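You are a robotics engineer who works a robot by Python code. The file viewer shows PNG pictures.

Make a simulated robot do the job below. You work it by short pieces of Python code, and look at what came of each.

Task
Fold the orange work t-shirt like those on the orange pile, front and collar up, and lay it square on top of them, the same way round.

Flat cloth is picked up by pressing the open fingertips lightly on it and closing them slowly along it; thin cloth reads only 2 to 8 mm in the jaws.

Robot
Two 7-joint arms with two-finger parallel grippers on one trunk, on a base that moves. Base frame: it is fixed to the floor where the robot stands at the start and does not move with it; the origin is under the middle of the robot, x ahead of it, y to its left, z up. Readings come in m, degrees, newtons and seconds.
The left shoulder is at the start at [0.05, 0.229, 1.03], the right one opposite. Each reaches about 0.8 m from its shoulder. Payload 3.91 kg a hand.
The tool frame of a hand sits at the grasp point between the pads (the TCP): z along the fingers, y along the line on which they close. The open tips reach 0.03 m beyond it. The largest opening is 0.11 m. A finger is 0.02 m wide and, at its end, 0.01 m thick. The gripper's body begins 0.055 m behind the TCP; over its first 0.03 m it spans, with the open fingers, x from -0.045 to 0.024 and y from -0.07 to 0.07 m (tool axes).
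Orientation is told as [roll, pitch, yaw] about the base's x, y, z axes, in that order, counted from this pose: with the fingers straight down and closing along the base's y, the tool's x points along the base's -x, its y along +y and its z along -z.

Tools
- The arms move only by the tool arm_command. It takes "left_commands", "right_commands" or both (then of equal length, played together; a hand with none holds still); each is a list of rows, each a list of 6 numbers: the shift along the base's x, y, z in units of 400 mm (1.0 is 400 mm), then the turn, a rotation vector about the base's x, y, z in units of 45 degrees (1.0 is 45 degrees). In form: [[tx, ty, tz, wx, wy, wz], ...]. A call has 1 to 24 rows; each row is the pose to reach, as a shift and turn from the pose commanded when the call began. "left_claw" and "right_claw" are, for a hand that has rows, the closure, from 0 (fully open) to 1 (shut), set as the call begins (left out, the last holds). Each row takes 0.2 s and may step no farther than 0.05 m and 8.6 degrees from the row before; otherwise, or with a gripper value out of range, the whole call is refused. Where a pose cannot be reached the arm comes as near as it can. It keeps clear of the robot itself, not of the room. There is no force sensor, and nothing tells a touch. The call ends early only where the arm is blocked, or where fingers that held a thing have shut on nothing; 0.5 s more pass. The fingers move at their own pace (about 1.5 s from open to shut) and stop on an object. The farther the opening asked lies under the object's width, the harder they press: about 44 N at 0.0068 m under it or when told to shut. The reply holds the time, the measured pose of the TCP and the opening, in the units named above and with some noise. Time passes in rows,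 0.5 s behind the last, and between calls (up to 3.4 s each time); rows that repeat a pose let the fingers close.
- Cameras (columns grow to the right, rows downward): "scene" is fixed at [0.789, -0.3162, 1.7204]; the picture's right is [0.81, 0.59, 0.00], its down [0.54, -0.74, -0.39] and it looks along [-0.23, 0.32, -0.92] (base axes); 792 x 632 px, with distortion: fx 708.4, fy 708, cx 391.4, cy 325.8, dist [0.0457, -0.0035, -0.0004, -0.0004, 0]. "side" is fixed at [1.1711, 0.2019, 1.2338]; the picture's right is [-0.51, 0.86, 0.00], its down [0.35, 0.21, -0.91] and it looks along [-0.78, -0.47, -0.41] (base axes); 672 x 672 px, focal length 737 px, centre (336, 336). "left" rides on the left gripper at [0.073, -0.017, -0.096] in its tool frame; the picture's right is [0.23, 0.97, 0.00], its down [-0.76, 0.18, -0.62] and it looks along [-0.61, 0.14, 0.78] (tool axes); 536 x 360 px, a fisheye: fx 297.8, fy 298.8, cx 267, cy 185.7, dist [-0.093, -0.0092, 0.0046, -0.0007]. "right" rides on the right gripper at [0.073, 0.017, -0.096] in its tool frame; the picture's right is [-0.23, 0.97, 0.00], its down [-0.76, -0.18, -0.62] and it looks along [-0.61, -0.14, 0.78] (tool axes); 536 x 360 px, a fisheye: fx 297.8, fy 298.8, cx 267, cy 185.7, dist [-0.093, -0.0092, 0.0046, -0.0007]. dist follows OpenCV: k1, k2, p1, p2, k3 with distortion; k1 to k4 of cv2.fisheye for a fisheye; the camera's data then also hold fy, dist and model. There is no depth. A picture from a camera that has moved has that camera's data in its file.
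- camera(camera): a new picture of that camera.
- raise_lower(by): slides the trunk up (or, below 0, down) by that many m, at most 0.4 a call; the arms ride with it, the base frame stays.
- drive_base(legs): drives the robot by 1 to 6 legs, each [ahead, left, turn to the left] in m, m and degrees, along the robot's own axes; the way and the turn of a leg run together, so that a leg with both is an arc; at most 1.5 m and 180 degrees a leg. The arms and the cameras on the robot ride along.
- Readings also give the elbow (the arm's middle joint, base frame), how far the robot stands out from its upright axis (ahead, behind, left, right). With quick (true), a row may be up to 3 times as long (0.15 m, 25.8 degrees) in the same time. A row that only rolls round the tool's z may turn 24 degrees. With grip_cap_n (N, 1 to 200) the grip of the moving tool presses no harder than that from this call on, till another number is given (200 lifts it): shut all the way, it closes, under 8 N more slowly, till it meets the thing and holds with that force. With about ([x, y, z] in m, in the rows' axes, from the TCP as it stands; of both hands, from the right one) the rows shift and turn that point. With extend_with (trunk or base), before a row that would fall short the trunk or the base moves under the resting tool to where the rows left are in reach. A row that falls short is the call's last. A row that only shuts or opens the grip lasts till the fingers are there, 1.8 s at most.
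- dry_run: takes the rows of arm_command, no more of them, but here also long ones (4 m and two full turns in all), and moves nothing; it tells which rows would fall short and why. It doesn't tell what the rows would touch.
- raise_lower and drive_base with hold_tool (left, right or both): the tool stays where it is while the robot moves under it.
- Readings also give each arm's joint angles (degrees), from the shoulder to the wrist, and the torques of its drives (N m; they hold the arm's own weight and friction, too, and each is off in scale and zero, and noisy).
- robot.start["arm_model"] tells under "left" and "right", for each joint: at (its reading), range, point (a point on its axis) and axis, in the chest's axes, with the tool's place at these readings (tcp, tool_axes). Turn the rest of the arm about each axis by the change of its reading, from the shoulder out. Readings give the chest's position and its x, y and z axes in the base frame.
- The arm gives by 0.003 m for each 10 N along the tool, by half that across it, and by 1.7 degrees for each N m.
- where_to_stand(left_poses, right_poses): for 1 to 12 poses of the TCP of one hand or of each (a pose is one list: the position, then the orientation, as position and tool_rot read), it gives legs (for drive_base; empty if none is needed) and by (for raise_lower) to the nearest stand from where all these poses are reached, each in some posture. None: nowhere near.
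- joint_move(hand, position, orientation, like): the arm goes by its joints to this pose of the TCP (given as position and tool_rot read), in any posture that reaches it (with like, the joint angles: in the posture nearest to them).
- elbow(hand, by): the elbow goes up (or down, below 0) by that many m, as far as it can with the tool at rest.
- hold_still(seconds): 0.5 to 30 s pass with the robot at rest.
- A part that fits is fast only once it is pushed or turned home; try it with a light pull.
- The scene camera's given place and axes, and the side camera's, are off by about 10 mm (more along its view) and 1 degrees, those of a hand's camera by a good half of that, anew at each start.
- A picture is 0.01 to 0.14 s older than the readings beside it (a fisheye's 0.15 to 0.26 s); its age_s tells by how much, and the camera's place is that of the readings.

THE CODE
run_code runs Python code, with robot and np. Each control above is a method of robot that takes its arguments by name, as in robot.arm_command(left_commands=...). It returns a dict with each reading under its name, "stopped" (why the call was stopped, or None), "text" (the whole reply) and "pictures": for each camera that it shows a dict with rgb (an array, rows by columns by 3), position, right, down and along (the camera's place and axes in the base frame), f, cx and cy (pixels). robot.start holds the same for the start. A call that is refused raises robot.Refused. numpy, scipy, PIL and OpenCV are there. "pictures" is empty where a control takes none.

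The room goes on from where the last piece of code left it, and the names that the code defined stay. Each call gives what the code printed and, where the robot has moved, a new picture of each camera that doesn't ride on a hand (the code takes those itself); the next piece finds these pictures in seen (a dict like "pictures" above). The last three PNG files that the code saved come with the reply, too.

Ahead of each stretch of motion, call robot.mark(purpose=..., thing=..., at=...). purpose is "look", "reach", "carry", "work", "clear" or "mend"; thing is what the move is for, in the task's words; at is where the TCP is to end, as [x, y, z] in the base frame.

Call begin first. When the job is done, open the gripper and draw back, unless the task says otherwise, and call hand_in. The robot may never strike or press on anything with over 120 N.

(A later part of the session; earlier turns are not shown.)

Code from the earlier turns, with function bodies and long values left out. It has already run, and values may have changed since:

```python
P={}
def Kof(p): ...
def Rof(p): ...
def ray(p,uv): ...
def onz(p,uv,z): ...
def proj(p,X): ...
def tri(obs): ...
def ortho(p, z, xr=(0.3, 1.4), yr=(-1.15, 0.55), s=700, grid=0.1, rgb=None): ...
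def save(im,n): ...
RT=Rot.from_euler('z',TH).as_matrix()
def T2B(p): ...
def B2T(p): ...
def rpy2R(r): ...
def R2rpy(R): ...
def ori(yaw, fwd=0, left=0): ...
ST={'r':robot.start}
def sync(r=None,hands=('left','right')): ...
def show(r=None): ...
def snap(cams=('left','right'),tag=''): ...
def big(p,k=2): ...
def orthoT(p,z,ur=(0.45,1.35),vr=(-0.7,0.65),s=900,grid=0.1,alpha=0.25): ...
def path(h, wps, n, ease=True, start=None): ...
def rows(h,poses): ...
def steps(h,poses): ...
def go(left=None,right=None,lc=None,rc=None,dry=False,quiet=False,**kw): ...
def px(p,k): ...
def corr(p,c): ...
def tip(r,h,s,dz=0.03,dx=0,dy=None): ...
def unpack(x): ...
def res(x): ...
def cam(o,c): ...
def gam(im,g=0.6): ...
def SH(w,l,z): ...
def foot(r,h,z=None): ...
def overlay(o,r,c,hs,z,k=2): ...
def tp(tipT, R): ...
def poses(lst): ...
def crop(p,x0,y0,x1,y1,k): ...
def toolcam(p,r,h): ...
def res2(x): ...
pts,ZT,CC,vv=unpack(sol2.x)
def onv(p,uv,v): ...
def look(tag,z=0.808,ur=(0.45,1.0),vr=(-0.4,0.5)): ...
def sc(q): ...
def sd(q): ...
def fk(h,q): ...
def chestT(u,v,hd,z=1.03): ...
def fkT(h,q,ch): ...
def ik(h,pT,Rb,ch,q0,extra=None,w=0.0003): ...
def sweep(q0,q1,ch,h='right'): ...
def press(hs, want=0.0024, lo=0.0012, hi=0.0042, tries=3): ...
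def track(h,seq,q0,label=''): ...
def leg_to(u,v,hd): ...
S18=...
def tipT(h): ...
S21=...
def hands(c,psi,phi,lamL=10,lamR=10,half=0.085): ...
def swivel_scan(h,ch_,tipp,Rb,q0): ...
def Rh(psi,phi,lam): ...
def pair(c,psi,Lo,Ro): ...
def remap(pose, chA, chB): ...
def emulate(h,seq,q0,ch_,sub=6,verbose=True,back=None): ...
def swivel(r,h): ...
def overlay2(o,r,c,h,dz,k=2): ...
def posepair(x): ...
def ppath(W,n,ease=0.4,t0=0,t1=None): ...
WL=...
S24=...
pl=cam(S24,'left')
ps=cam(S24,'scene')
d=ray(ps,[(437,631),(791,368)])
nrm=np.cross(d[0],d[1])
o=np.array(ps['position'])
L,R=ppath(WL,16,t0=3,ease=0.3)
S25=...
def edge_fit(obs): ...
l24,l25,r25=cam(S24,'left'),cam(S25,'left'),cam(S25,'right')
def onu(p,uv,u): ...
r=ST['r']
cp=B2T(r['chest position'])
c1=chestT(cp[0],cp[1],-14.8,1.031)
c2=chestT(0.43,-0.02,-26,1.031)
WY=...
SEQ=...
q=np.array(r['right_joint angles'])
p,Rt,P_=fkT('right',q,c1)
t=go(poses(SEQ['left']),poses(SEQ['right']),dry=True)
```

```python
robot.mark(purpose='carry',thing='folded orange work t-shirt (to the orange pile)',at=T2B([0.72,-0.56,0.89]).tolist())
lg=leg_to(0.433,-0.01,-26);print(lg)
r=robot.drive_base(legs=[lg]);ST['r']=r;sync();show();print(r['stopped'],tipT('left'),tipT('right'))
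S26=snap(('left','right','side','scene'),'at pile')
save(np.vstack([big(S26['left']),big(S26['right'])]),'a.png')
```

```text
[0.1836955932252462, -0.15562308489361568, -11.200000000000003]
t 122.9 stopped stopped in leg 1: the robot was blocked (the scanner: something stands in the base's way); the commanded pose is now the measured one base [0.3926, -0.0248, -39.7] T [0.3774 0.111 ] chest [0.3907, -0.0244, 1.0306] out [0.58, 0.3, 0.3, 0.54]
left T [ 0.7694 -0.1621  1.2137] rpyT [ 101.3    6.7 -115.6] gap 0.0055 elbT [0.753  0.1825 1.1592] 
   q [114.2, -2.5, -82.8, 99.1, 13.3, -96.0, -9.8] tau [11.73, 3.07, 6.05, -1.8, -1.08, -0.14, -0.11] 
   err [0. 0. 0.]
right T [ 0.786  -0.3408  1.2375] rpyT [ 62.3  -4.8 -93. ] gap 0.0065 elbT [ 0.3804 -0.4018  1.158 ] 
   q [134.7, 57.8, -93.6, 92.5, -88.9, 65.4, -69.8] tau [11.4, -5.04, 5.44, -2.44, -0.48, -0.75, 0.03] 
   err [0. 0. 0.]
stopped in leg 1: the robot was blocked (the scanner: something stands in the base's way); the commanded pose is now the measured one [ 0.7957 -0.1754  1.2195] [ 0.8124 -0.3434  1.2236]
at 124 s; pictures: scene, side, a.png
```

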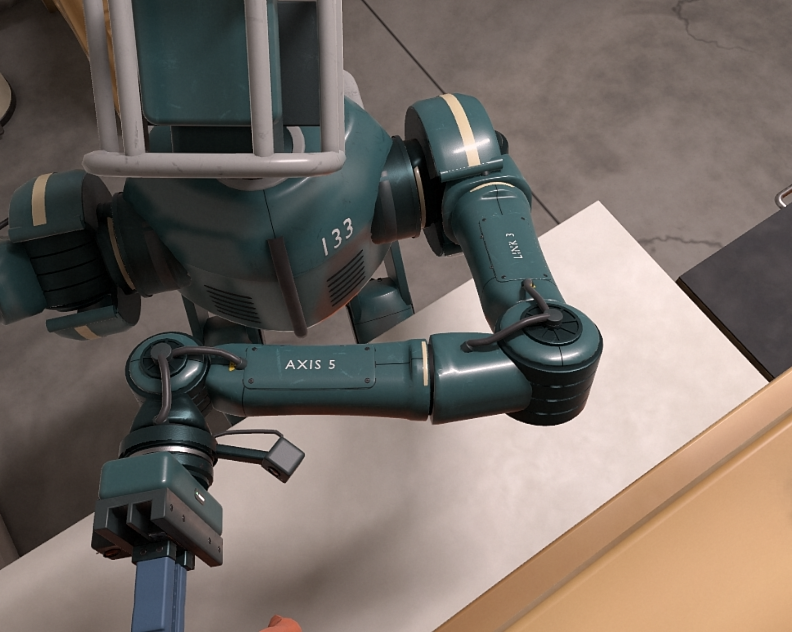

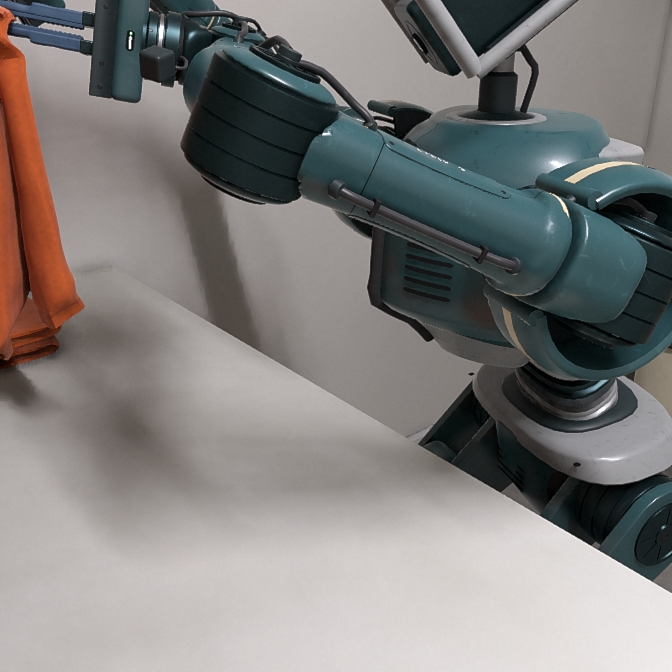

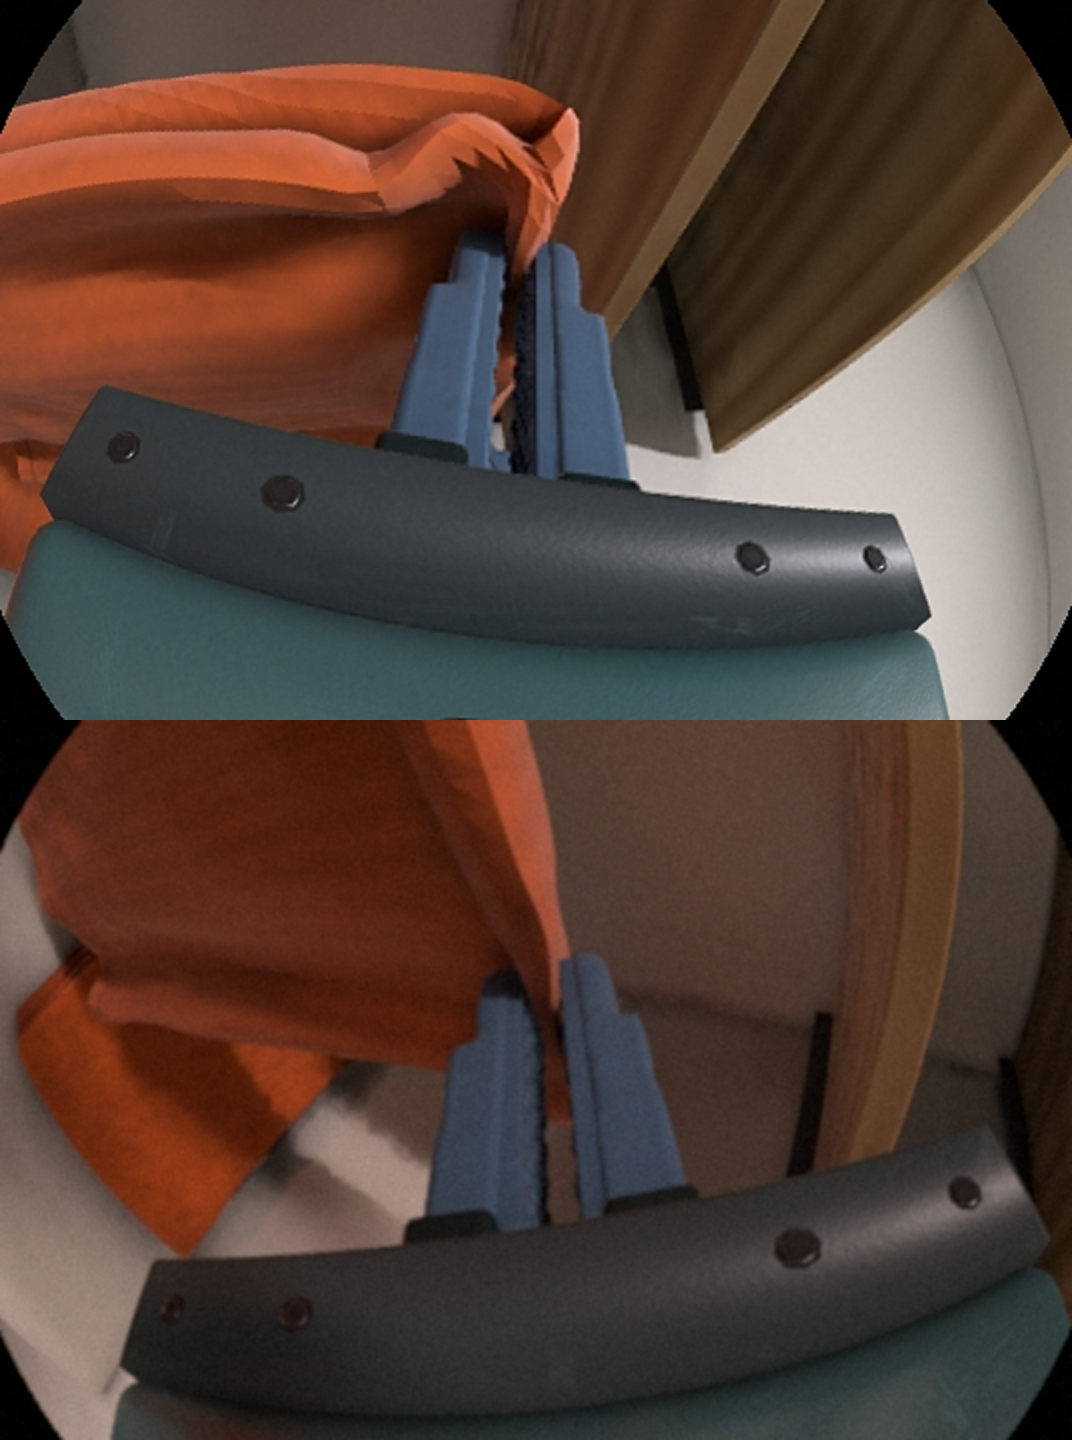

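```python
print(ST['r']['text'])
pl=corr(P['left'],CC['left'])
for z in (0.0,0.15):
    print(z,B2T(onz(pl,[px(q,2) for q in [(140,88),(365,200),(220,152),(540,290),(605,195),(700,335),(500,300)]],z)).round(2).tolist())
save(np.hstack([gam(orthoT(corr(P[c],CC[c]),0.0,ur=(0.2,1.4),vr=(-0.75,0.75),s=520),0.6) for c in ('left','right')]),'a.png')
save(np.hstack([gam(orthoT(cam(S,c),0.0,ur=(-0.1,0.9),vr=(-0.75,0.75),s=520),0.6) for S,c in ((S18,'right'),(S21,'right'))]),'b.png')
```

```text
time_s: 122.9
left_position: [0.6676, -0.4155, 1.2137]
left_tool_rot: [101.3, 6.7, -135.6]
left_finger_gap: 0.0055
left_joint angles: [114.2, -2.5, -82.8, 99.1, 13.3, -96.0, -9.8]
left_joint torques: [11.73, 3.07, 6.05, -1.8, -1.08, -0.14, -0.11]
left_elbow: [0.77, -0.086, 1.1592]
right_position: [0.622, -0.5891, 1.2375]
right_tool_rot: [62.3, -4.8, -113.0]
right_finger_gap: 0.0065
right_joint angles: [134.7, 57.8, -93.6, 92.5, -88.9, 65.4, -69.8]
right_joint torques: [11.4, -5.04, 5.44, -2.44, -0.48, -0.75, 0.03]
right_elbow: [0.22, -0.5077, 1.158]
trunk travel left (down, up): [-0.251, 0.252]
robot x, y, heading: [0.3926, -0.0248, -39.7]
stands out: [0.58, 0.3, 0.3, 0.54]
chest position: [0.3907, -0.0244, 1.0306]
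chest axes: [[0.7669, -0.6418, -0.0001], [0.6418, 0.7669, 0.0], [0.0001, -0.0001, 1.0]]
stopped in leg 1: the robot was blocked (the scanner: something stands in the base's way); the commanded pose is now the measured one
0.0 [[0.85, -0.66, 0.0], [0.87, 0.07, 0.0], [0.92, -0.33, 0.0], [0.86, 0.54, 0.0], [0.57, 0.52, 0.0], [0.74, 0.96, 0.0], [0.94, 0.47, 0.0]]
0.15 [[0.78, -0.56, 0.15], [0.79, 0.08, 0.15], [0.84, -0.27, 0.15], [0.78, 0.49, 0.15], [0.53, 0.47, 0.15], [0.68, 0.86, 0.15], [0.85, 0.43, 0.15]]
at 124 s; pictures: a.png, b.png
```

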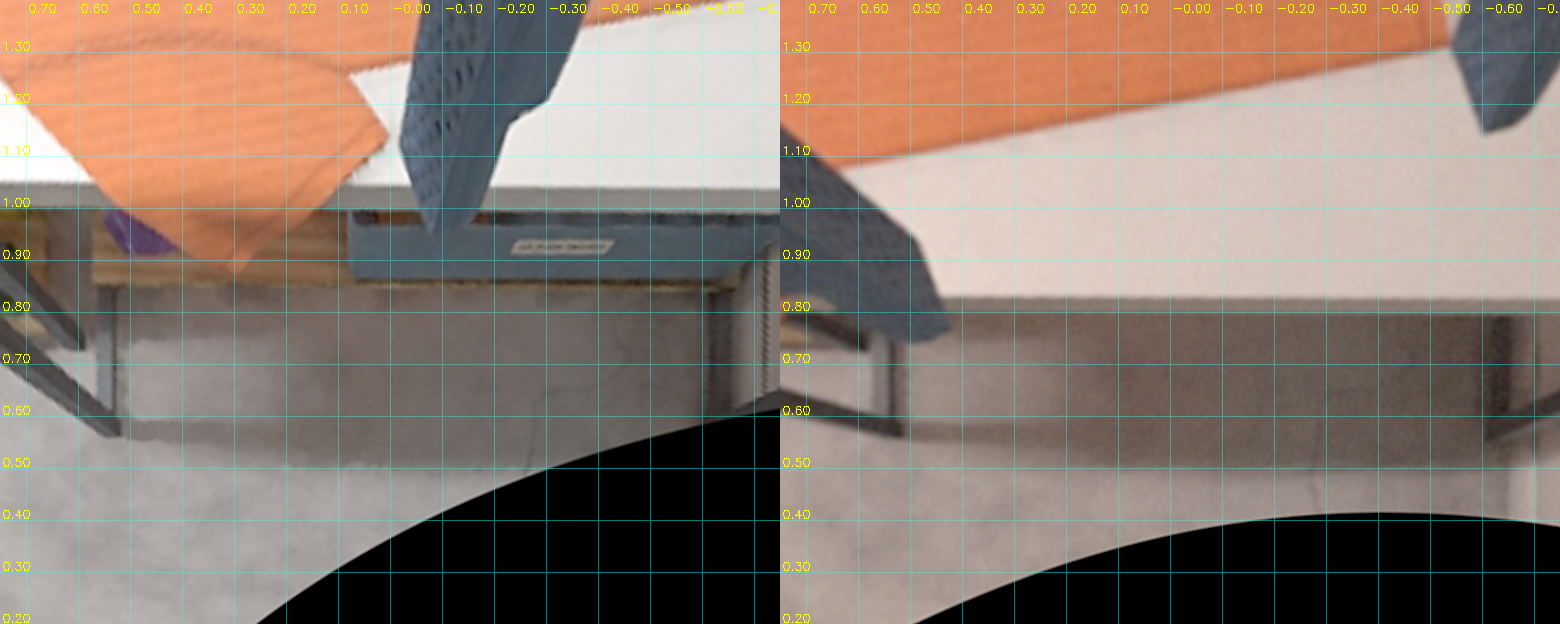

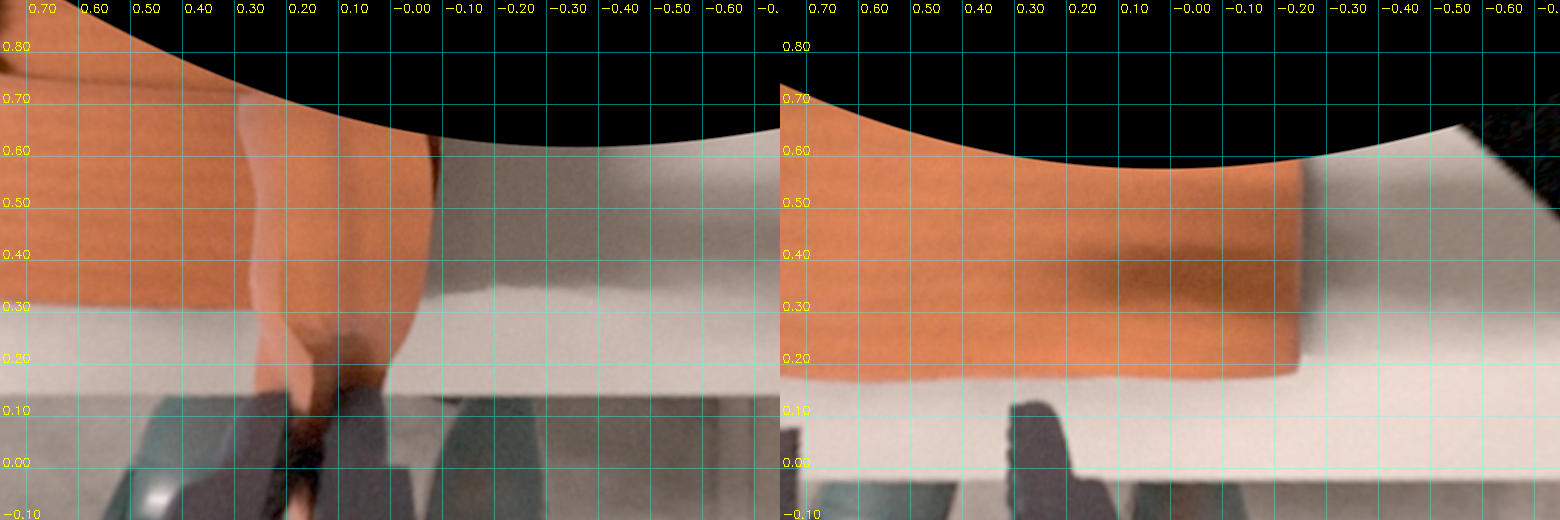

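```python
r=ST['r']; cp=B2T(r['chest position']); hd=np.degrees(np.arctan2(*np.array(r['chest axes'])[[1,0],0]))+20; print(cp,hd)
c1=chestT(cp[0],cp[1],hd,1.031); cF=chestT(0.371,-0.085,-18.3,1.031); cN=chestT(0.35,-0.015,-25,1.031)
far=[1.092,-0.48,1.207,90, 90,98,32, 90,97,19]
cc=remap((np.array(far[:3]),np.eye(3)),cF,c1)[0]; dp=hd+18.3
tl,tr=tipT('left'),tipT('right'); c0=(tl+tr)/2; ps0=np.degrees(np.arctan2(*(tl-tr)[[1,0]])); print(c0,ps0,cc,dp)
WE=[[c0[0],c0[1],c0[2]-0.002,ps0, ps0,103,32, ps0,62,10],
    [0.87,-0.268,1.213,94, 94,100,32, 94,88,14],
    [0.96,-0.283,1.209,91, 91,98,32, 91,97,17],
    [cc[0],cc[1],far[2],90+dp, 90+dp,98,32, 90+dp,97,19]]
W1=[far,[1.062,-0.48,1.145,90, 90,91,31, 90,89,19],[1.0,-0.48,1.078,90, 90,80,29, 90,77,18]]
W2=[W1[-1],[0.90,-0.48,0.985,90, 90,62,25, 90,58,18],[0.82,-0.48,0.915,90, 90,46,22, 90,43,17],[0.765,-0.48,0.872,90, 90,35,20, 90,33,16],[0.735,-0.48,0.86,90, 90,32,20, 90,30,16]]
SEQ={}
for k,h in enumerate(('left','right')):
    SEQ[h]=[posepair(np.array(w))[k] for w in WE[1:]]+[remap(posepair(np.array(w))[k],cF,c1) for w in W1]+[remap(posepair(np.array(w))[k],cN,c1) for w in W2]
    emulate(h,SEQ[h],r[h+'_joint angles'],c1,back=[None]*3+[cF]*3+[cN]*5)
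t=go(poses(SEQ['left']),poses(SEQ['right']),dry=True)
L,R=ppath(WE,14)
def top_under_shelf(PS):
    m=0
    for p,Rm in PS:
        pts=[[a,b,c] for a in(-0.045,0.03) for b in(-0.07,0.07) for c in(-0.055,-0.11)]+[[a,b,-0.19] for a in(-0.055,0.055) for b in(-0.06,0.06)]
        X=B2T(p+np.array(pts)@Rm.T); X=X[X[:,0]>0.83]
        if len(X): m=max(m,X[:,2].max())
    return m
print(top_under_shelf(L),top_under_shelf(R),steps('left',L),steps('right',R))
```

```text
[0.3755 0.1107 1.0306] 59.92514497455011
[ 0.8041 -0.2594  1.2216] 95.69696123136153 [0.9093 0.7359 1.207 ] 78.2251449745501
left 0 [169. -22. -81.  86.  16. -17.  55.] err 0.1652 elb [0.344 0.245 1.307] wr [0.562 0.047 1.244]
left 1 [169. -22. -85.  83.   4. -12.  69.] err 0.2455 elb [0.345 0.246 1.306] wr [0.582 0.069 1.255]
left 2 [ 115.   -9. -118.   35.   31.  -25.    2.] err 0.0001 elb [0.4   0.477 1.15 ] wr [0.674 0.596 1.181]
left 3 [ 115.   -9. -118.   35.   31.  -25.    2.] err 0.0 elb [ 0.734 -0.035  1.15 ] wr [ 0.907 -0.278  1.181]
left 4 [ 116.   -4. -117.   53.   29.  -37.    9.] err 0.0 elb [ 0.745 -0.01   1.156] wr [ 0.873 -0.282  1.142]
left 5 [ 117.   -2. -115.   70.   36.  -50.   13.] err 0.0 elb [0.746 0.001 1.163] wr [ 0.81  -0.288  1.111]
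left 6 [ 112.   -7. -116.   52.   40.  -47.    7.] err 0.0 elb [ 0.727 -0.001  1.138] wr [ 0.81  -0.288  1.111]
left 7 [ 111.   -8. -111.   68.   52.  -63.   14.] err 0.0 elb [ 0.724 -0.007  1.135] wr [ 0.724 -0.302  1.079]
left 8 [ 107.  -11. -107.   72.   61.  -69.   19.] err 0.0 elb [ 0.721 -0.022  1.115] wr [ 0.673 -0.313  1.057]
left 9 [ 104.  -13. -104.   73.   67.  -72.   22.] err 0.0 elb [ 0.717 -0.033  1.096] wr [ 0.646 -0.32   1.041]
left 10 [ 103.  -14. -103.   75.   68.  -72.   25.] err 0.0 elb [ 0.714 -0.038  1.092] wr [ 0.625 -0.32   1.035]
right 0 [ 122.  134.  -11.  104. -118.   99. -103.] err 0.0 elb [ 0.701 -0.239  0.936] wr [ 0.659 -0.315  1.224]
right 1 [ 137.  129.  -31.  103. -132.   79. -104.] err 0.0 elb [ 0.742 -0.206  0.905] wr [ 0.752 -0.307  1.187]
right 2 [ 108.   19.  -99.   40. -156.   22.  -12.] err 0.0001 elb [0.813 0.245 1.122] wr [0.88  0.531 1.186]
right 3 [ 108.   19.  -99.   40. -156.   22.  -12.] err 0.0 elb [ 0.592 -0.486  1.122] wr [ 0.886 -0.493  1.186]
right 4 [ 109.   29. -102.   59. -153.   30.  -14.] err 0.0 elb [ 0.558 -0.529  1.116] wr [ 0.854 -0.493  1.153]
right 5 [ 113.   41. -108.   80. -142.   38.  -21.] err 0.0 elb [ 0.505 -0.57   1.12 ] wr [ 0.796 -0.497  1.129]
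right 6 [ 109.   26. -111.   51. -119.   21.  -43.] err 0.0 elb [ 0.497 -0.467  1.116] wr [ 0.796 -0.497  1.129]
right 7 [ 114.   41. -117.   78. -113.   35.  -49.] err 0.0 elb [ 0.423 -0.513  1.124] wr [ 0.723 -0.497  1.1  ]
right 8 [ 117.   49. -122.   90. -107.   45.  -57.] err 0.0 elb [ 0.381 -0.53   1.119] wr [ 0.676 -0.501  1.073]
right 9 [ 118.   54. -125.   96. -103.   51.  -62.] err 0.0 elb [ 0.357 -0.537  1.113] wr [ 0.65  -0.504  1.053]
right 10 [ 120.   58. -126.  100. -103.   54.  -63.] err 0.0 elb [ 0.337 -0.542  1.109] wr [ 0.629 -0.504  1.047]
left max step (np.float64(0.923274834297184), np.float64(77.22514497455015))
right max step (np.float64(1.0536560967178046), np.float64(75.24038600244529))
left hand would fall short: row 9, 10, 11 (row 9: joint 4 at its end (1 is at the shoulder); short by 0.012 m and 2.0 degrees; the last pose is in reach with the trunk moved by -0.1 m; with extend_with the robot looks for a place from which the rows are in reach)
right hand would fall short: row 3, 4, 5, 6, 7, 8, 9, 10, 11 (row 3: joint 2 at its end (1 is at the shoulder); short by 0.428 m and 31.0 degrees; no clear posture reaches the last pose from here; it does with the base 0.0 m ahead and 0.2 to the left; with extend_with the robot looks for a place from which the rows are in reach)
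1.2712726547273216 1.2774978479196972 (np.float64(0.10422378428685514), np.float64(8.500769205003557)) (np.float64(0.1141356702851169), np.float64(12.938182934935135))
at 124 s; pictures: scene, side
```

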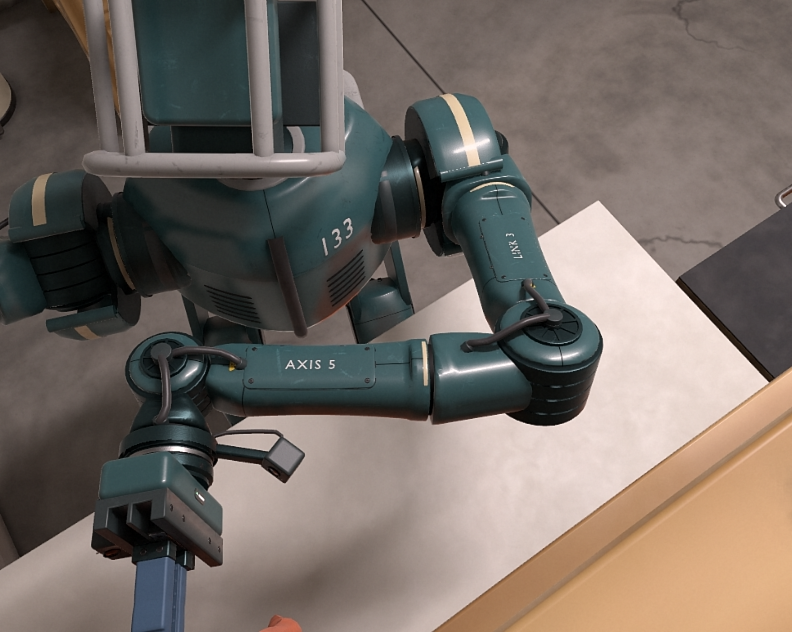

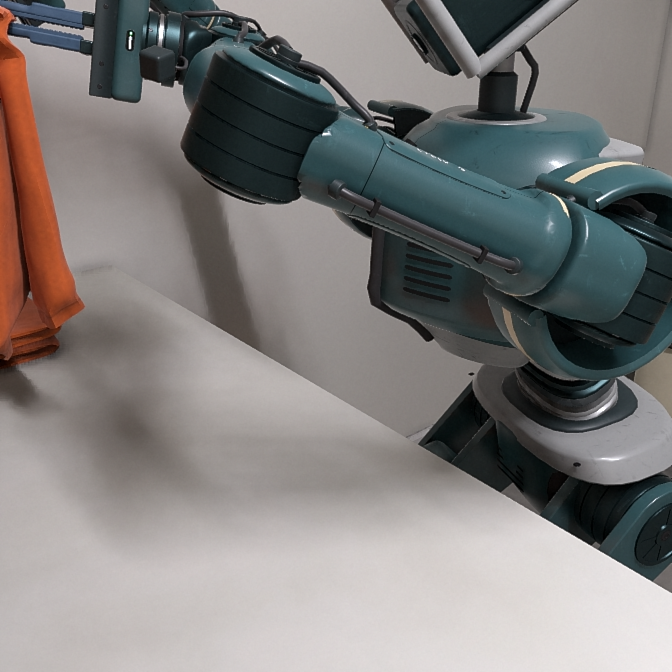

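```python
def chestnow():
    r=ST['r']; cp=B2T(r['chest position']); ax=r['chest axes'][0]; hd=np.degrees(np.arctan2(ax[1],ax[0]))+20
    return chestT(cp[0],cp[1],hd,cp[2]),hd
c1,hd=chestnow(); print(hd)
cc=remap((np.array(far[:3]),np.eye(3)),cF,c1)[0]; dp=hd+18.3; print(cc,dp)
WE[-1]=[cc[0],cc[1],far[2],90+dp, 90+dp,98,32, 90+dp,97,19]
for k,h in enumerate(('left','right')):
    SEQ[h]=[posepair(np.array(w))[k] for w in WE[1:]]+[remap(posepair(np.array(w))[k],cF,c1) for w in W1]+[remap(posepair(np.array(w))[k],cN,c1) for w in W2]
    emulate(h,SEQ[h],r[h+'_joint angles'],c1,back=[None]*3+[cF]*3+[cN]*5)
t=go(poses(SEQ['left']),poses(SEQ['right']),dry=True)
L,R=ppath(WE,16,ease=0.7)
print(top_under_shelf(L),top_under_shelf(R),steps('left',L),steps('right',R))
```

```text
-19.925144974550108
[ 1.085  -0.3046  1.2066] -1.625144974550107
left 0 [111.   2. -84.  93.  13. -83. -10.] err 0.0 elb [0.77  0.202 1.142] wr [ 0.673 -0.08   1.181]
left 1 [107.   4. -84.  77.  13. -63. -12.] err 0.0 elb [0.78  0.21  1.124] wr [ 0.772 -0.085  1.183]
left 2 [105.  -7. -86.  35.  16. -30. -19.] err 0.0 elb [0.758 0.154 1.11 ] wr [ 0.906 -0.098  1.181]
left 3 [105.  -7. -86.  35.  16. -30. -19.] err 0.0 elb [ 0.752 -0.031  1.11 ] wr [ 0.907 -0.278  1.181]
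left 4 [100.  -1. -85.  53.  15. -43. -14.] err 0.0 elb [ 0.771 -0.004  1.089] wr [ 0.873 -0.282  1.142]
left 5 [ 97.   1. -85.  70.  19. -60.  -9.] err 0.0 elb [0.779 0.008 1.071] wr [ 0.81  -0.288  1.111]
left 6 [ 97.  -4. -85.  52.  19. -55. -11.] err 0.0 elb [0.75  0.003 1.07 ] wr [ 0.81  -0.288  1.111]
left 7 [ 91.  -6. -83.  68.  27. -76.  -3.] err 0.0 elb [ 0.748 -0.005  1.041] wr [ 0.724 -0.302  1.079]
left 8 [ 86. -10. -80.  72.  34. -86.   4.] err 0.0 elb [ 0.735 -0.022  1.012] wr [ 0.673 -0.313  1.057]
left 9 [ 81. -13. -78.  73.  39. -90.   9.] err 0.0 elb [ 0.722 -0.033  0.989] wr [ 0.646 -0.32   1.041]
left 10 [ 79. -14. -78.  75.  40. -91.  12.] err 0.0 elb [ 0.716 -0.038  0.981] wr [ 0.625 -0.32   1.035]
right 0 [ 121.   60.  -94.  101. -131.   40.  -34.] err 0.0 elb [ 0.397 -0.415  1.118] wr [ 0.659 -0.315  1.224]
right 1 [ 108.   46.  -89.   86. -159.   38.  -15.] err 0.0 elb [ 0.476 -0.394  1.103] wr [ 0.752 -0.307  1.187]
right 2 [ 106.   19.  -91.   40. -157.   23.  -19.] err 0.0 elb [ 0.587 -0.298  1.11 ] wr [ 0.878 -0.312  1.186]
right 3 [ 105.   19.  -91.   40. -157.   23.  -19.] err 0.0 elb [ 0.594 -0.488  1.111] wr [ 0.886 -0.493  1.186]
right 4 [ 104.   30.  -93.   59. -154.   32.  -20.] err 0.0 elb [ 0.561 -0.533  1.099] wr [ 0.854 -0.493  1.153]
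right 5 [ 107.   42.  -98.   80. -143.   41.  -27.] err 0.0 elb [ 0.507 -0.575  1.098] wr [ 0.796 -0.497  1.129]
right 6 [ 104.   27. -100.   51. -122.   25.  -48.] err 0.0 elb [ 0.498 -0.472  1.098] wr [ 0.796 -0.497  1.129]
right 7 [ 108.   43. -106.   78. -117.   40.  -52.] err 0.0 elb [ 0.423 -0.52   1.099] wr [ 0.723 -0.497  1.1  ]
right 8 [ 109.   52. -110.   90. -110.   50.  -59.] err 0.0 elb [ 0.379 -0.537  1.093] wr [ 0.676 -0.501  1.073]
right 9 [ 110.   57. -113.   96. -107.   56.  -64.] err 0.0 elb [ 0.354 -0.544  1.087] wr [ 0.65  -0.504  1.053]
right 10 [ 111.   60. -114.  100. -107.   59.  -65.] err 0.0 elb [ 0.334 -0.548  1.083] wr [ 0.629 -0.504  1.047]
left max step (np.float64(0.13123980500604635), np.float64(18.43551403296937))
right max step (np.float64(0.12805636131630024), np.float64(26.707504613926627))
every row is in reach
1.2710357213746049 1.2754212752139753 (np.float64(0.03328988702971377), np.float64(1.4588529275564122)) (np.float64(0.030307764739147546), np.float64(5.5472074735016506))
at 124 s; pictures: scene, side
```

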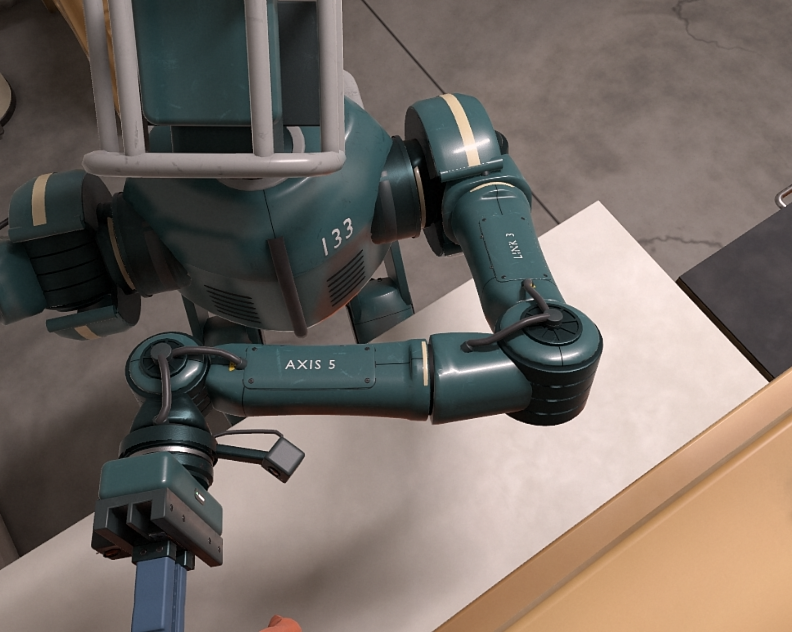

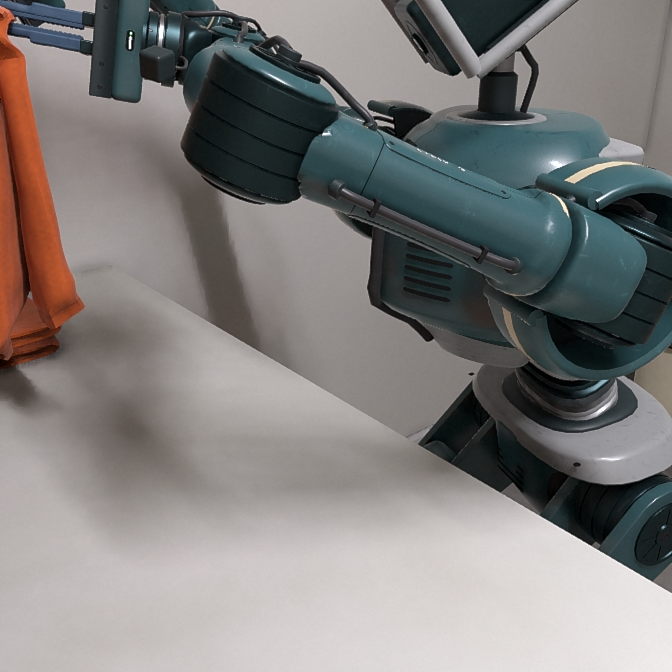

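```python
zs=[]
for p,qs in [(l25,[(708,0),(648,150),(585,308)]),(r25,[(893,0),(890,200),(847,438)]),(cam(S26,'left'),[(775,0),(690,160),(590,310)]),(cam(S26,'right'),[(905,0),(903,200),(852,443)])]:
    z=onu(p,[px(q,2) for q in qs],0.865)[:,2]; zs+=list(z); print(z)
far[2]=1.201; far[5]=100; far[8]=99
WE[1][2]=1.21; WE[2][2]=1.203; WE[2][5]=100; WE[2][8]=98; WE[-1]=[cc[0],cc[1],far[2],90+dp, 90+dp,100,32, 90+dp,99,19]
L,R=ppath(WE,16,ease=0.7); tops=(top_under_shelf(L),top_under_shelf(R)); print(tops,min(zs))
t=go(L,R,dry=True)
if 'every row' in t and max(tops)<min(zs)-0.015:
    robot.mark(purpose='carry',thing='folded orange work t-shirt (to the orange pile)',at=T2B([1.064,-0.555,1.2]).tolist())
    r=go(L,R)
    S27=snap(('left','right'),'under shelf')
    save(np.vstack([big(S27['left']),big(S27['right'])]),'a.png')
```

```text
[1.2973 1.2972 1.2983]
[1.3072 1.3059 1.3075]
[1.2973 1.298  1.2893]
[1.3069 1.307  1.3082]
(np.float64(1.26334914891197), np.float64(1.2689647313795802)) 1.2893464609847198
left max step (np.float64(0.03338042018884823), np.float64(1.0984530354798192))
right max step (np.float64(0.03039744554293656), np.float64(5.56340247276938))
right hand would fall short: row 12, 13, 14, 15 (row 12: joint 5 at its end (1 is at the shoulder); short by 0.016 m and 1.0 degrees; another posture of the arm reaches the last pose; with extend_with the robot looks for a place from which the rows are in reach)
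at 124 s; pictures: scene, side
```

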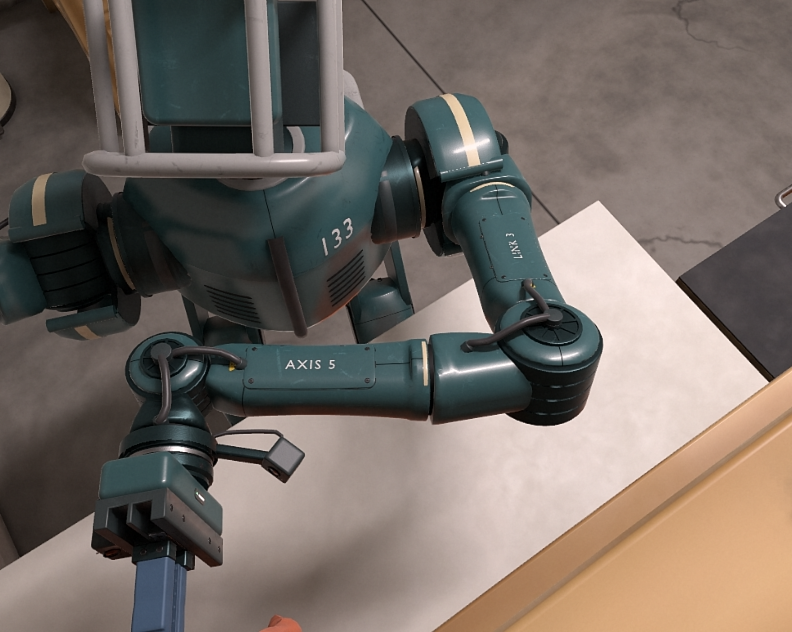

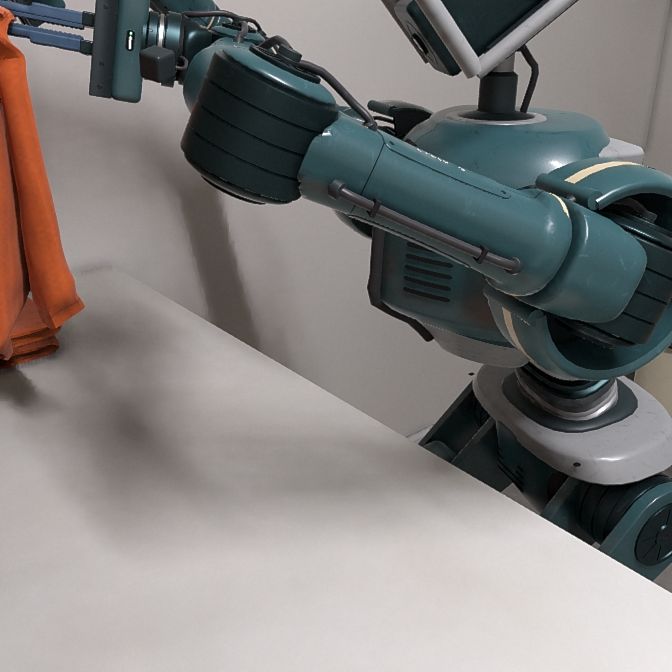

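```python
far[8]=92; WE[1][8]=85; WE[2][8]=92; WE[-1][8]=92; W1[1][8]=86
L,R=ppath(WE,16,ease=0.7); tops=(top_under_shelf(L),top_under_shelf(R)); print(tops)
t=go(L,R,dry=True)
if 'every row' in t and tops[0]<1.275 and tops[1]<1.286:
    robot.mark(purpose='carry',thing='folded orange work t-shirt (to the orange pile)',at=T2B([1.064,-0.555,1.2]).tolist())
    r=go(L,R)
    if not r['stopped']:
        lg=leg_to(0.373,-0.085,-18.1);print(lg)
        r=robot.drive_base(legs=[lg]);ST['r']=r;sync();show();print(r['stopped'],tipT('left'),tipT('right'))
    S27=snap(('left','right'),'under shelf')
    save(np.vstack([big(S27['left']),big(S27['right'])]),'a.png')
```

```text
(np.float64(1.265041013105945), np.float64(1.2800426276544503))
left max step (np.float64(0.03185340531472844), np.float64(1.0539588269507072))
right max step (np.float64(0.028870249881666407), np.float64(4.989595677073945))
every row is in reach
t 127.9 stopped None base [0.3926, -0.0248, -39.7] T [0.3774 0.111 ] chest [0.3907, -0.0244, 1.0307] out [0.84, 0.3, 0.3, 0.37]
left T [ 1.0627 -0.2034  1.196 ] rpyT [  98.7    5.  -123.3] gap 0.0055 elbT [0.7611 0.1569 1.1029] 
   q [103.4, -6.4, -86.1, 36.7, 9.8, -29.8, -14.3] tau [17.47, 2.62, 4.23, -0.27, -0.68, -0.21, -0.03] 
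   err [-0.0001 -0.0004 -0.0006]
right T [ 1.0543 -0.3792  1.2028] rpyT [  91.7    0.6 -110.4] gap 0.0063 elbT [ 0.586  -0.2943  1.121 ] 
   q [107.9, 18.7, -94.6, 38.4, -141.2, 23.8, -31.4] tau [20.57, 0.04, 3.68, -1.55, -0.24, -0.3, 0.0] 
   err [-0.0003 -0.0002 -0.0012]
[0.05931300265892012, -0.18683999570612878, 1.6000000000000014]
t 130.8 stopped None base [0.3156, -0.2114, -38.1] T [ 0.3689 -0.0907] chest [0.3153, -0.2111, 1.0305] out [0.84, 0.3, 0.3, 0.37]
left T [ 1.0645 -0.3846  1.196 ] rpyT [  98.7    5.  -121.6] gap 0.0055 elbT [ 0.7526 -0.0334  1.103 ] 
   q [103.4, -6.4, -86.1, 36.8, 9.8, -29.9, -14.2] tau [17.44, 2.25, 4.02, -0.55, -0.63, -0.13, -0.08] 
   err [0. 0. 0.]
right T [ 1.0611 -0.5606  1.2031] rpyT [  91.8    0.6 -108.7] gap 0.0063 elbT [ 0.59   -0.4896  1.1211] 
   q [107.9, 18.8, -94.6, 38.5, -141.3, 23.8, -31.3] tau [20.1, 0.07, 3.69, -1.71, -0.31, -0.22, 0.03] 
   err [0. 0. 0.]
None [ 1.0896 -0.4005  1.2005] [ 1.0895 -0.5702  1.204 ]
at 132 s; pictures: scene, side, a.png
```

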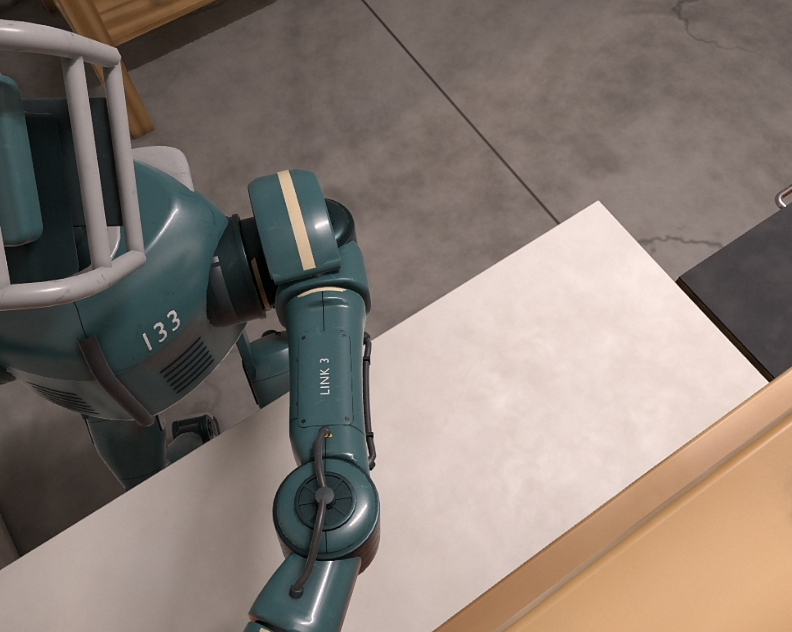

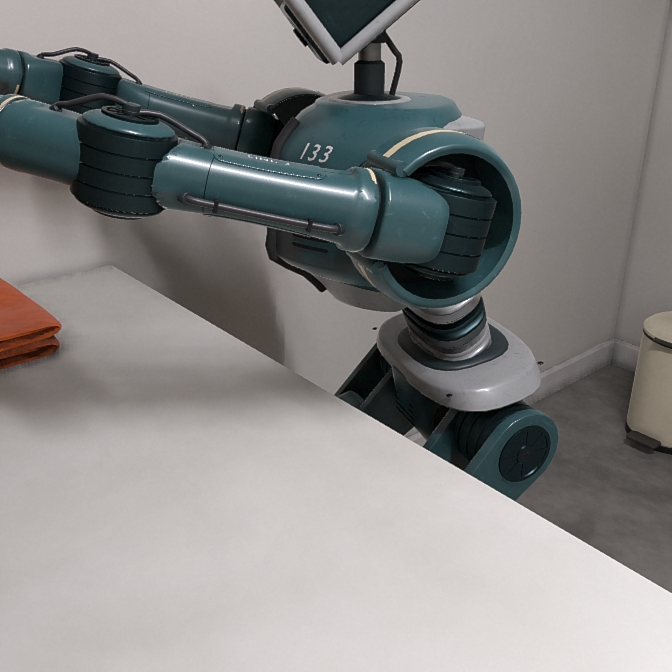

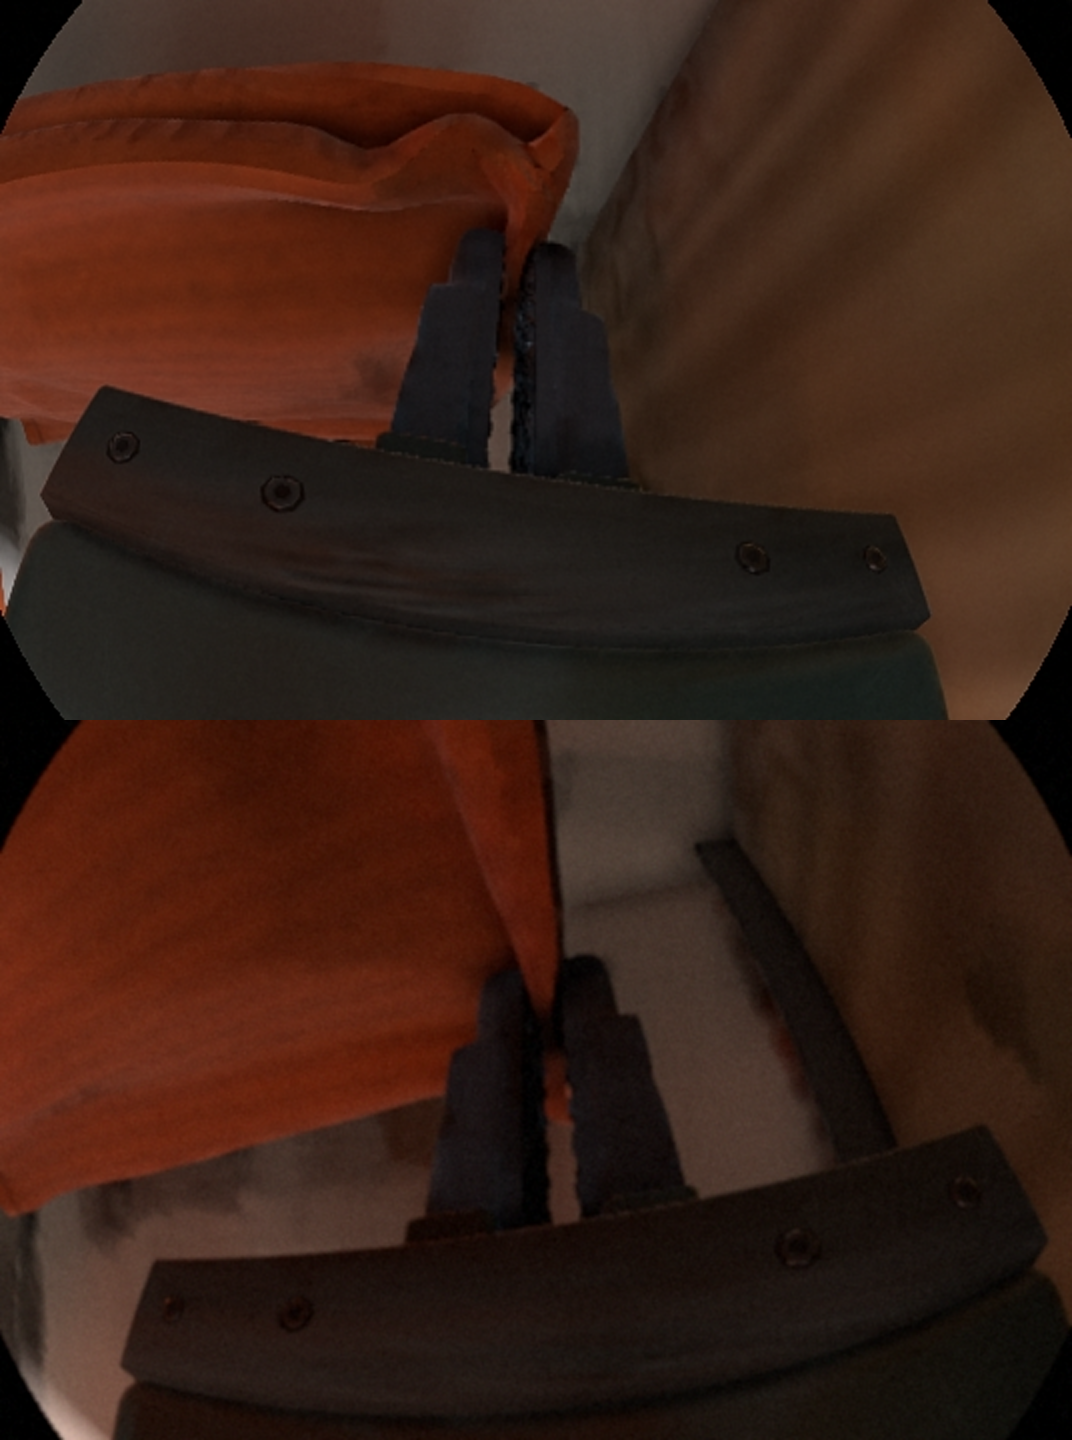

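```python
X,e=tri([(cam(S27,'left'),px((32,443),2)),(cam(S27,'right'),px((12,492),2))]);print('hem right corner',B2T(X),e)
cF,hd=chestnow(); tl,tr=tipT('left'),tipT('right'); c0=(tl+tr)/2; r=ST['r']
W1=[[c0[0],c0[1],c0[2]-0.002,90, 90,100,32, 90,92,19],[1.064,-0.481,1.155,90, 90,93,31, 90,87,19],[1.03,-0.479,1.11,90, 90,85,30, 90,81,19]]
W2=[W1[-1],[0.96,-0.479,1.042,90, 90,73,27, 90,69,18],[0.89,-0.479,0.977,90, 90,60,25, 90,56,18],[0.82,-0.479,0.915,90, 90,46,22, 90,43,17],[0.765,-0.479,0.875,90, 90,35,20, 90,33,16],[0.735,-0.479,0.862,90, 90,32,20, 90,30,16]]
cN=chestT(0.35,-0.022,-25,1.031)
for k,h in enumerate(('left','right')):
    SEQ[h]=[posepair(np.array(w))[k] for w in W1[1:]]+[remap(posepair(np.array(w))[k],cN,cF) for w in W2]
    emulate(h,SEQ[h],r[h+'_joint angles'],cF,back=[None]*2+[cN]*6)
t=go(poses(SEQ['left']),poses(SEQ['right']),dry=True)
```

```text
hem right corner [ 1.0766 -0.5986  0.8893] [0.0064, 0.0064]
left 0 [101.  -1. -86.  53.  14. -42. -13.] err 0.0 elb [ 0.768 -0.007  1.091] wr [ 0.876 -0.283  1.145]
left 1 [ 99.   2. -85.  64.  18. -53. -12.] err 0.0 elb [0.776 0.006 1.08 ] wr [ 0.84  -0.284  1.127]
left 2 [ 99.  -4. -86.  47.  18. -48. -13.] err 0.0 elb [ 0.751 -0.001  1.08 ] wr [ 0.84  -0.284  1.127]
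left 3 [ 95.  -3. -84.  63.  22. -66.  -7.] err 0.0 elb [0.756 0.004 1.061] wr [ 0.773 -0.294  1.099]
left 4 [ 91.  -4. -82.  71.  28. -78.  -1.] err 0.0 elb [ 0.752 -0.005  1.038] wr [ 0.717 -0.301  1.077]
left 5 [ 86.  -8. -80.  74.  35. -86.   5.] err 0.0 elb [ 0.74  -0.022  1.012] wr [ 0.673 -0.312  1.057]
left 6 [ 81. -11. -78.  75.  40. -91.   9.] err 0.0 elb [ 0.727 -0.034  0.99 ] wr [ 0.646 -0.319  1.044]
left 7 [ 80. -13. -78.  77.  40. -92.  12.] err 0.0 elb [ 0.721 -0.039  0.981] wr [ 0.625 -0.319  1.037]
right 0 [ 107.   28.  -95.   56. -146.   32.  -26.] err 0.0 elb [ 0.563 -0.529  1.111] wr [ 0.856 -0.494  1.17 ]
right 1 [ 107.   35.  -97.   70. -145.   39.  -26.] err 0.0 elb [ 0.534 -0.558  1.104] wr [ 0.825 -0.492  1.147]
right 2 [ 104.   18.  -97.   38. -119.   22.  -53.] err 0.0 elb [ 0.531 -0.445  1.099] wr [ 0.824 -0.492  1.146]
right 3 [ 105.   35. -101.   66. -122.   34.  -48.] err 0.0 elb [ 0.465 -0.504  1.099] wr [ 0.765 -0.496  1.121]
right 4 [ 107.   44. -105.   81. -118.   43.  -52.] err 0.0 elb [ 0.418 -0.53   1.096] wr [ 0.716 -0.496  1.098]
right 5 [ 108.   52. -108.   91. -112.   52.  -58.] err 0.0 elb [ 0.38  -0.545  1.09 ] wr [ 0.676 -0.5    1.073]
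right 6 [ 109.   57. -111.   97. -107.   58.  -63.] err 0.0 elb [ 0.354 -0.552  1.085] wr [ 0.65  -0.503  1.056]
right 7 [ 110.   60. -112.  102. -108.   60.  -63.] err 0.0 elb [ 0.335 -0.555  1.081] wr [ 0.629 -0.503  1.049]
left max step (np.float64(0.0935796807296831), np.float64(14.316255606019828))
right max step (np.float64(0.09262498732720603), np.float64(13.038240152115018))
every row is in reach
at 136 s; pictures: scene, side
```

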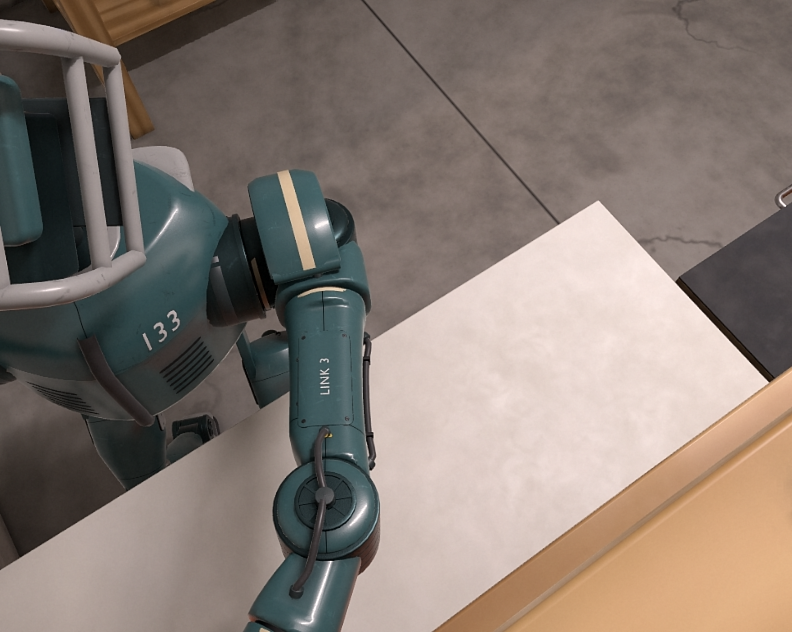

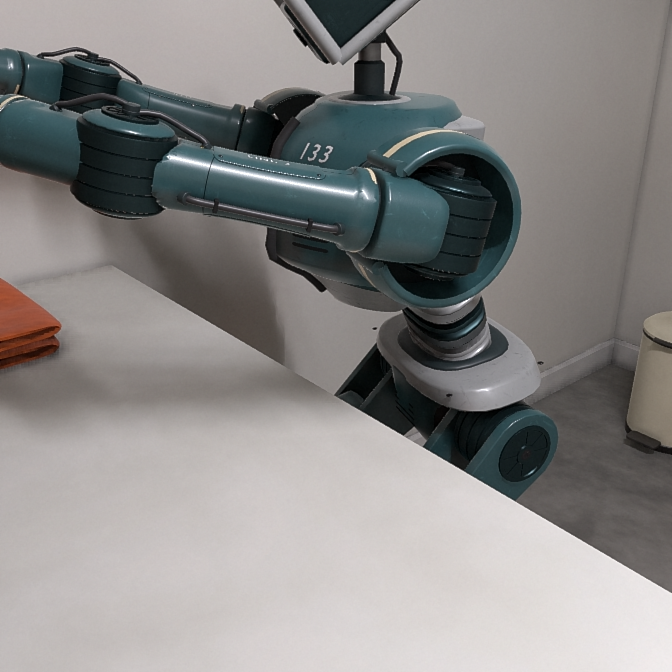

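```python
np.set_printoptions(precision=4,suppress=True,linewidth=160)
print(np.array(W1)); print(np.array(W2))
show()
```

```text
[[  1.0896  -0.4853   1.2003  90.      90.     100.      32.      90.      92.      19.    ]
 [  1.064   -0.481    1.155   90.      90.      93.      31.      90.      87.      19.    ]
 [  1.03    -0.479    1.11    90.      90.      85.      30.      90.      81.      19.    ]]
[[ 1.03  -0.479  1.11  90.    90.    85.    30.    90.    81.    19.   ]
 [ 0.96  -0.479  1.042 90.    90.    73.    27.    90.    69.    18.   ]
 [ 0.89  -0.479  0.977 90.    90.    60.    25.    90.    56.    18.   ]
 [ 0.82  -0.479  0.915 90.    90.    46.    22.    90.    43.    17.   ]
 [ 0.765 -0.479  0.875 90.    90.    35.    20.    90.    33.    16.   ]
 [ 0.735 -0.479  0.862 90.    90.    32.    20.    90.    30.    16.   ]]
t 130.8 stopped None base [0.3156, -0.2114, -38.1] T [ 0.3689 -0.0907] chest [0.3153, -0.2111, 1.0305] out [0.84, 0.3, 0.3, 0.37]
left T [ 1.0645 -0.3846  1.196 ] rpyT [  98.7    5.  -121.6] gap 0.0055 elbT [ 0.7526 -0.0334  1.103 ] 
   q [103.4, -6.4, -86.1, 36.8, 9.8, -29.9, -14.2] tau [17.44, 2.25, 4.02, -0.55, -0.63, -0.13, -0.08] 
   err [0. 0. 0.]
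right T [ 1.0611 -0.5606  1.2031] rpyT [  91.8    0.6 -108.7] gap 0.0063 elbT [ 0.59   -0.4896  1.1211] 
   q [107.9, 18.8, -94.6, 38.5, -141.3, 23.8, -31.3] tau [20.1, 0.07, 3.69, -1.71, -0.31, -0.22, 0.03] 
   err [0. 0. 0.]
at 136 s; pictures: none, as the robot has not moved
```

```python
S=snap(('left','right','side','scene'),'resume')
save(np.vstack([big(S['left']),big(S['right'])]),'a.png')
save(S['side']['rgb'],'b.png')
save(S['scene']['rgb'],'c.png')
```

```text
at 136 s; pictures: a.png, b.png, c.png
```

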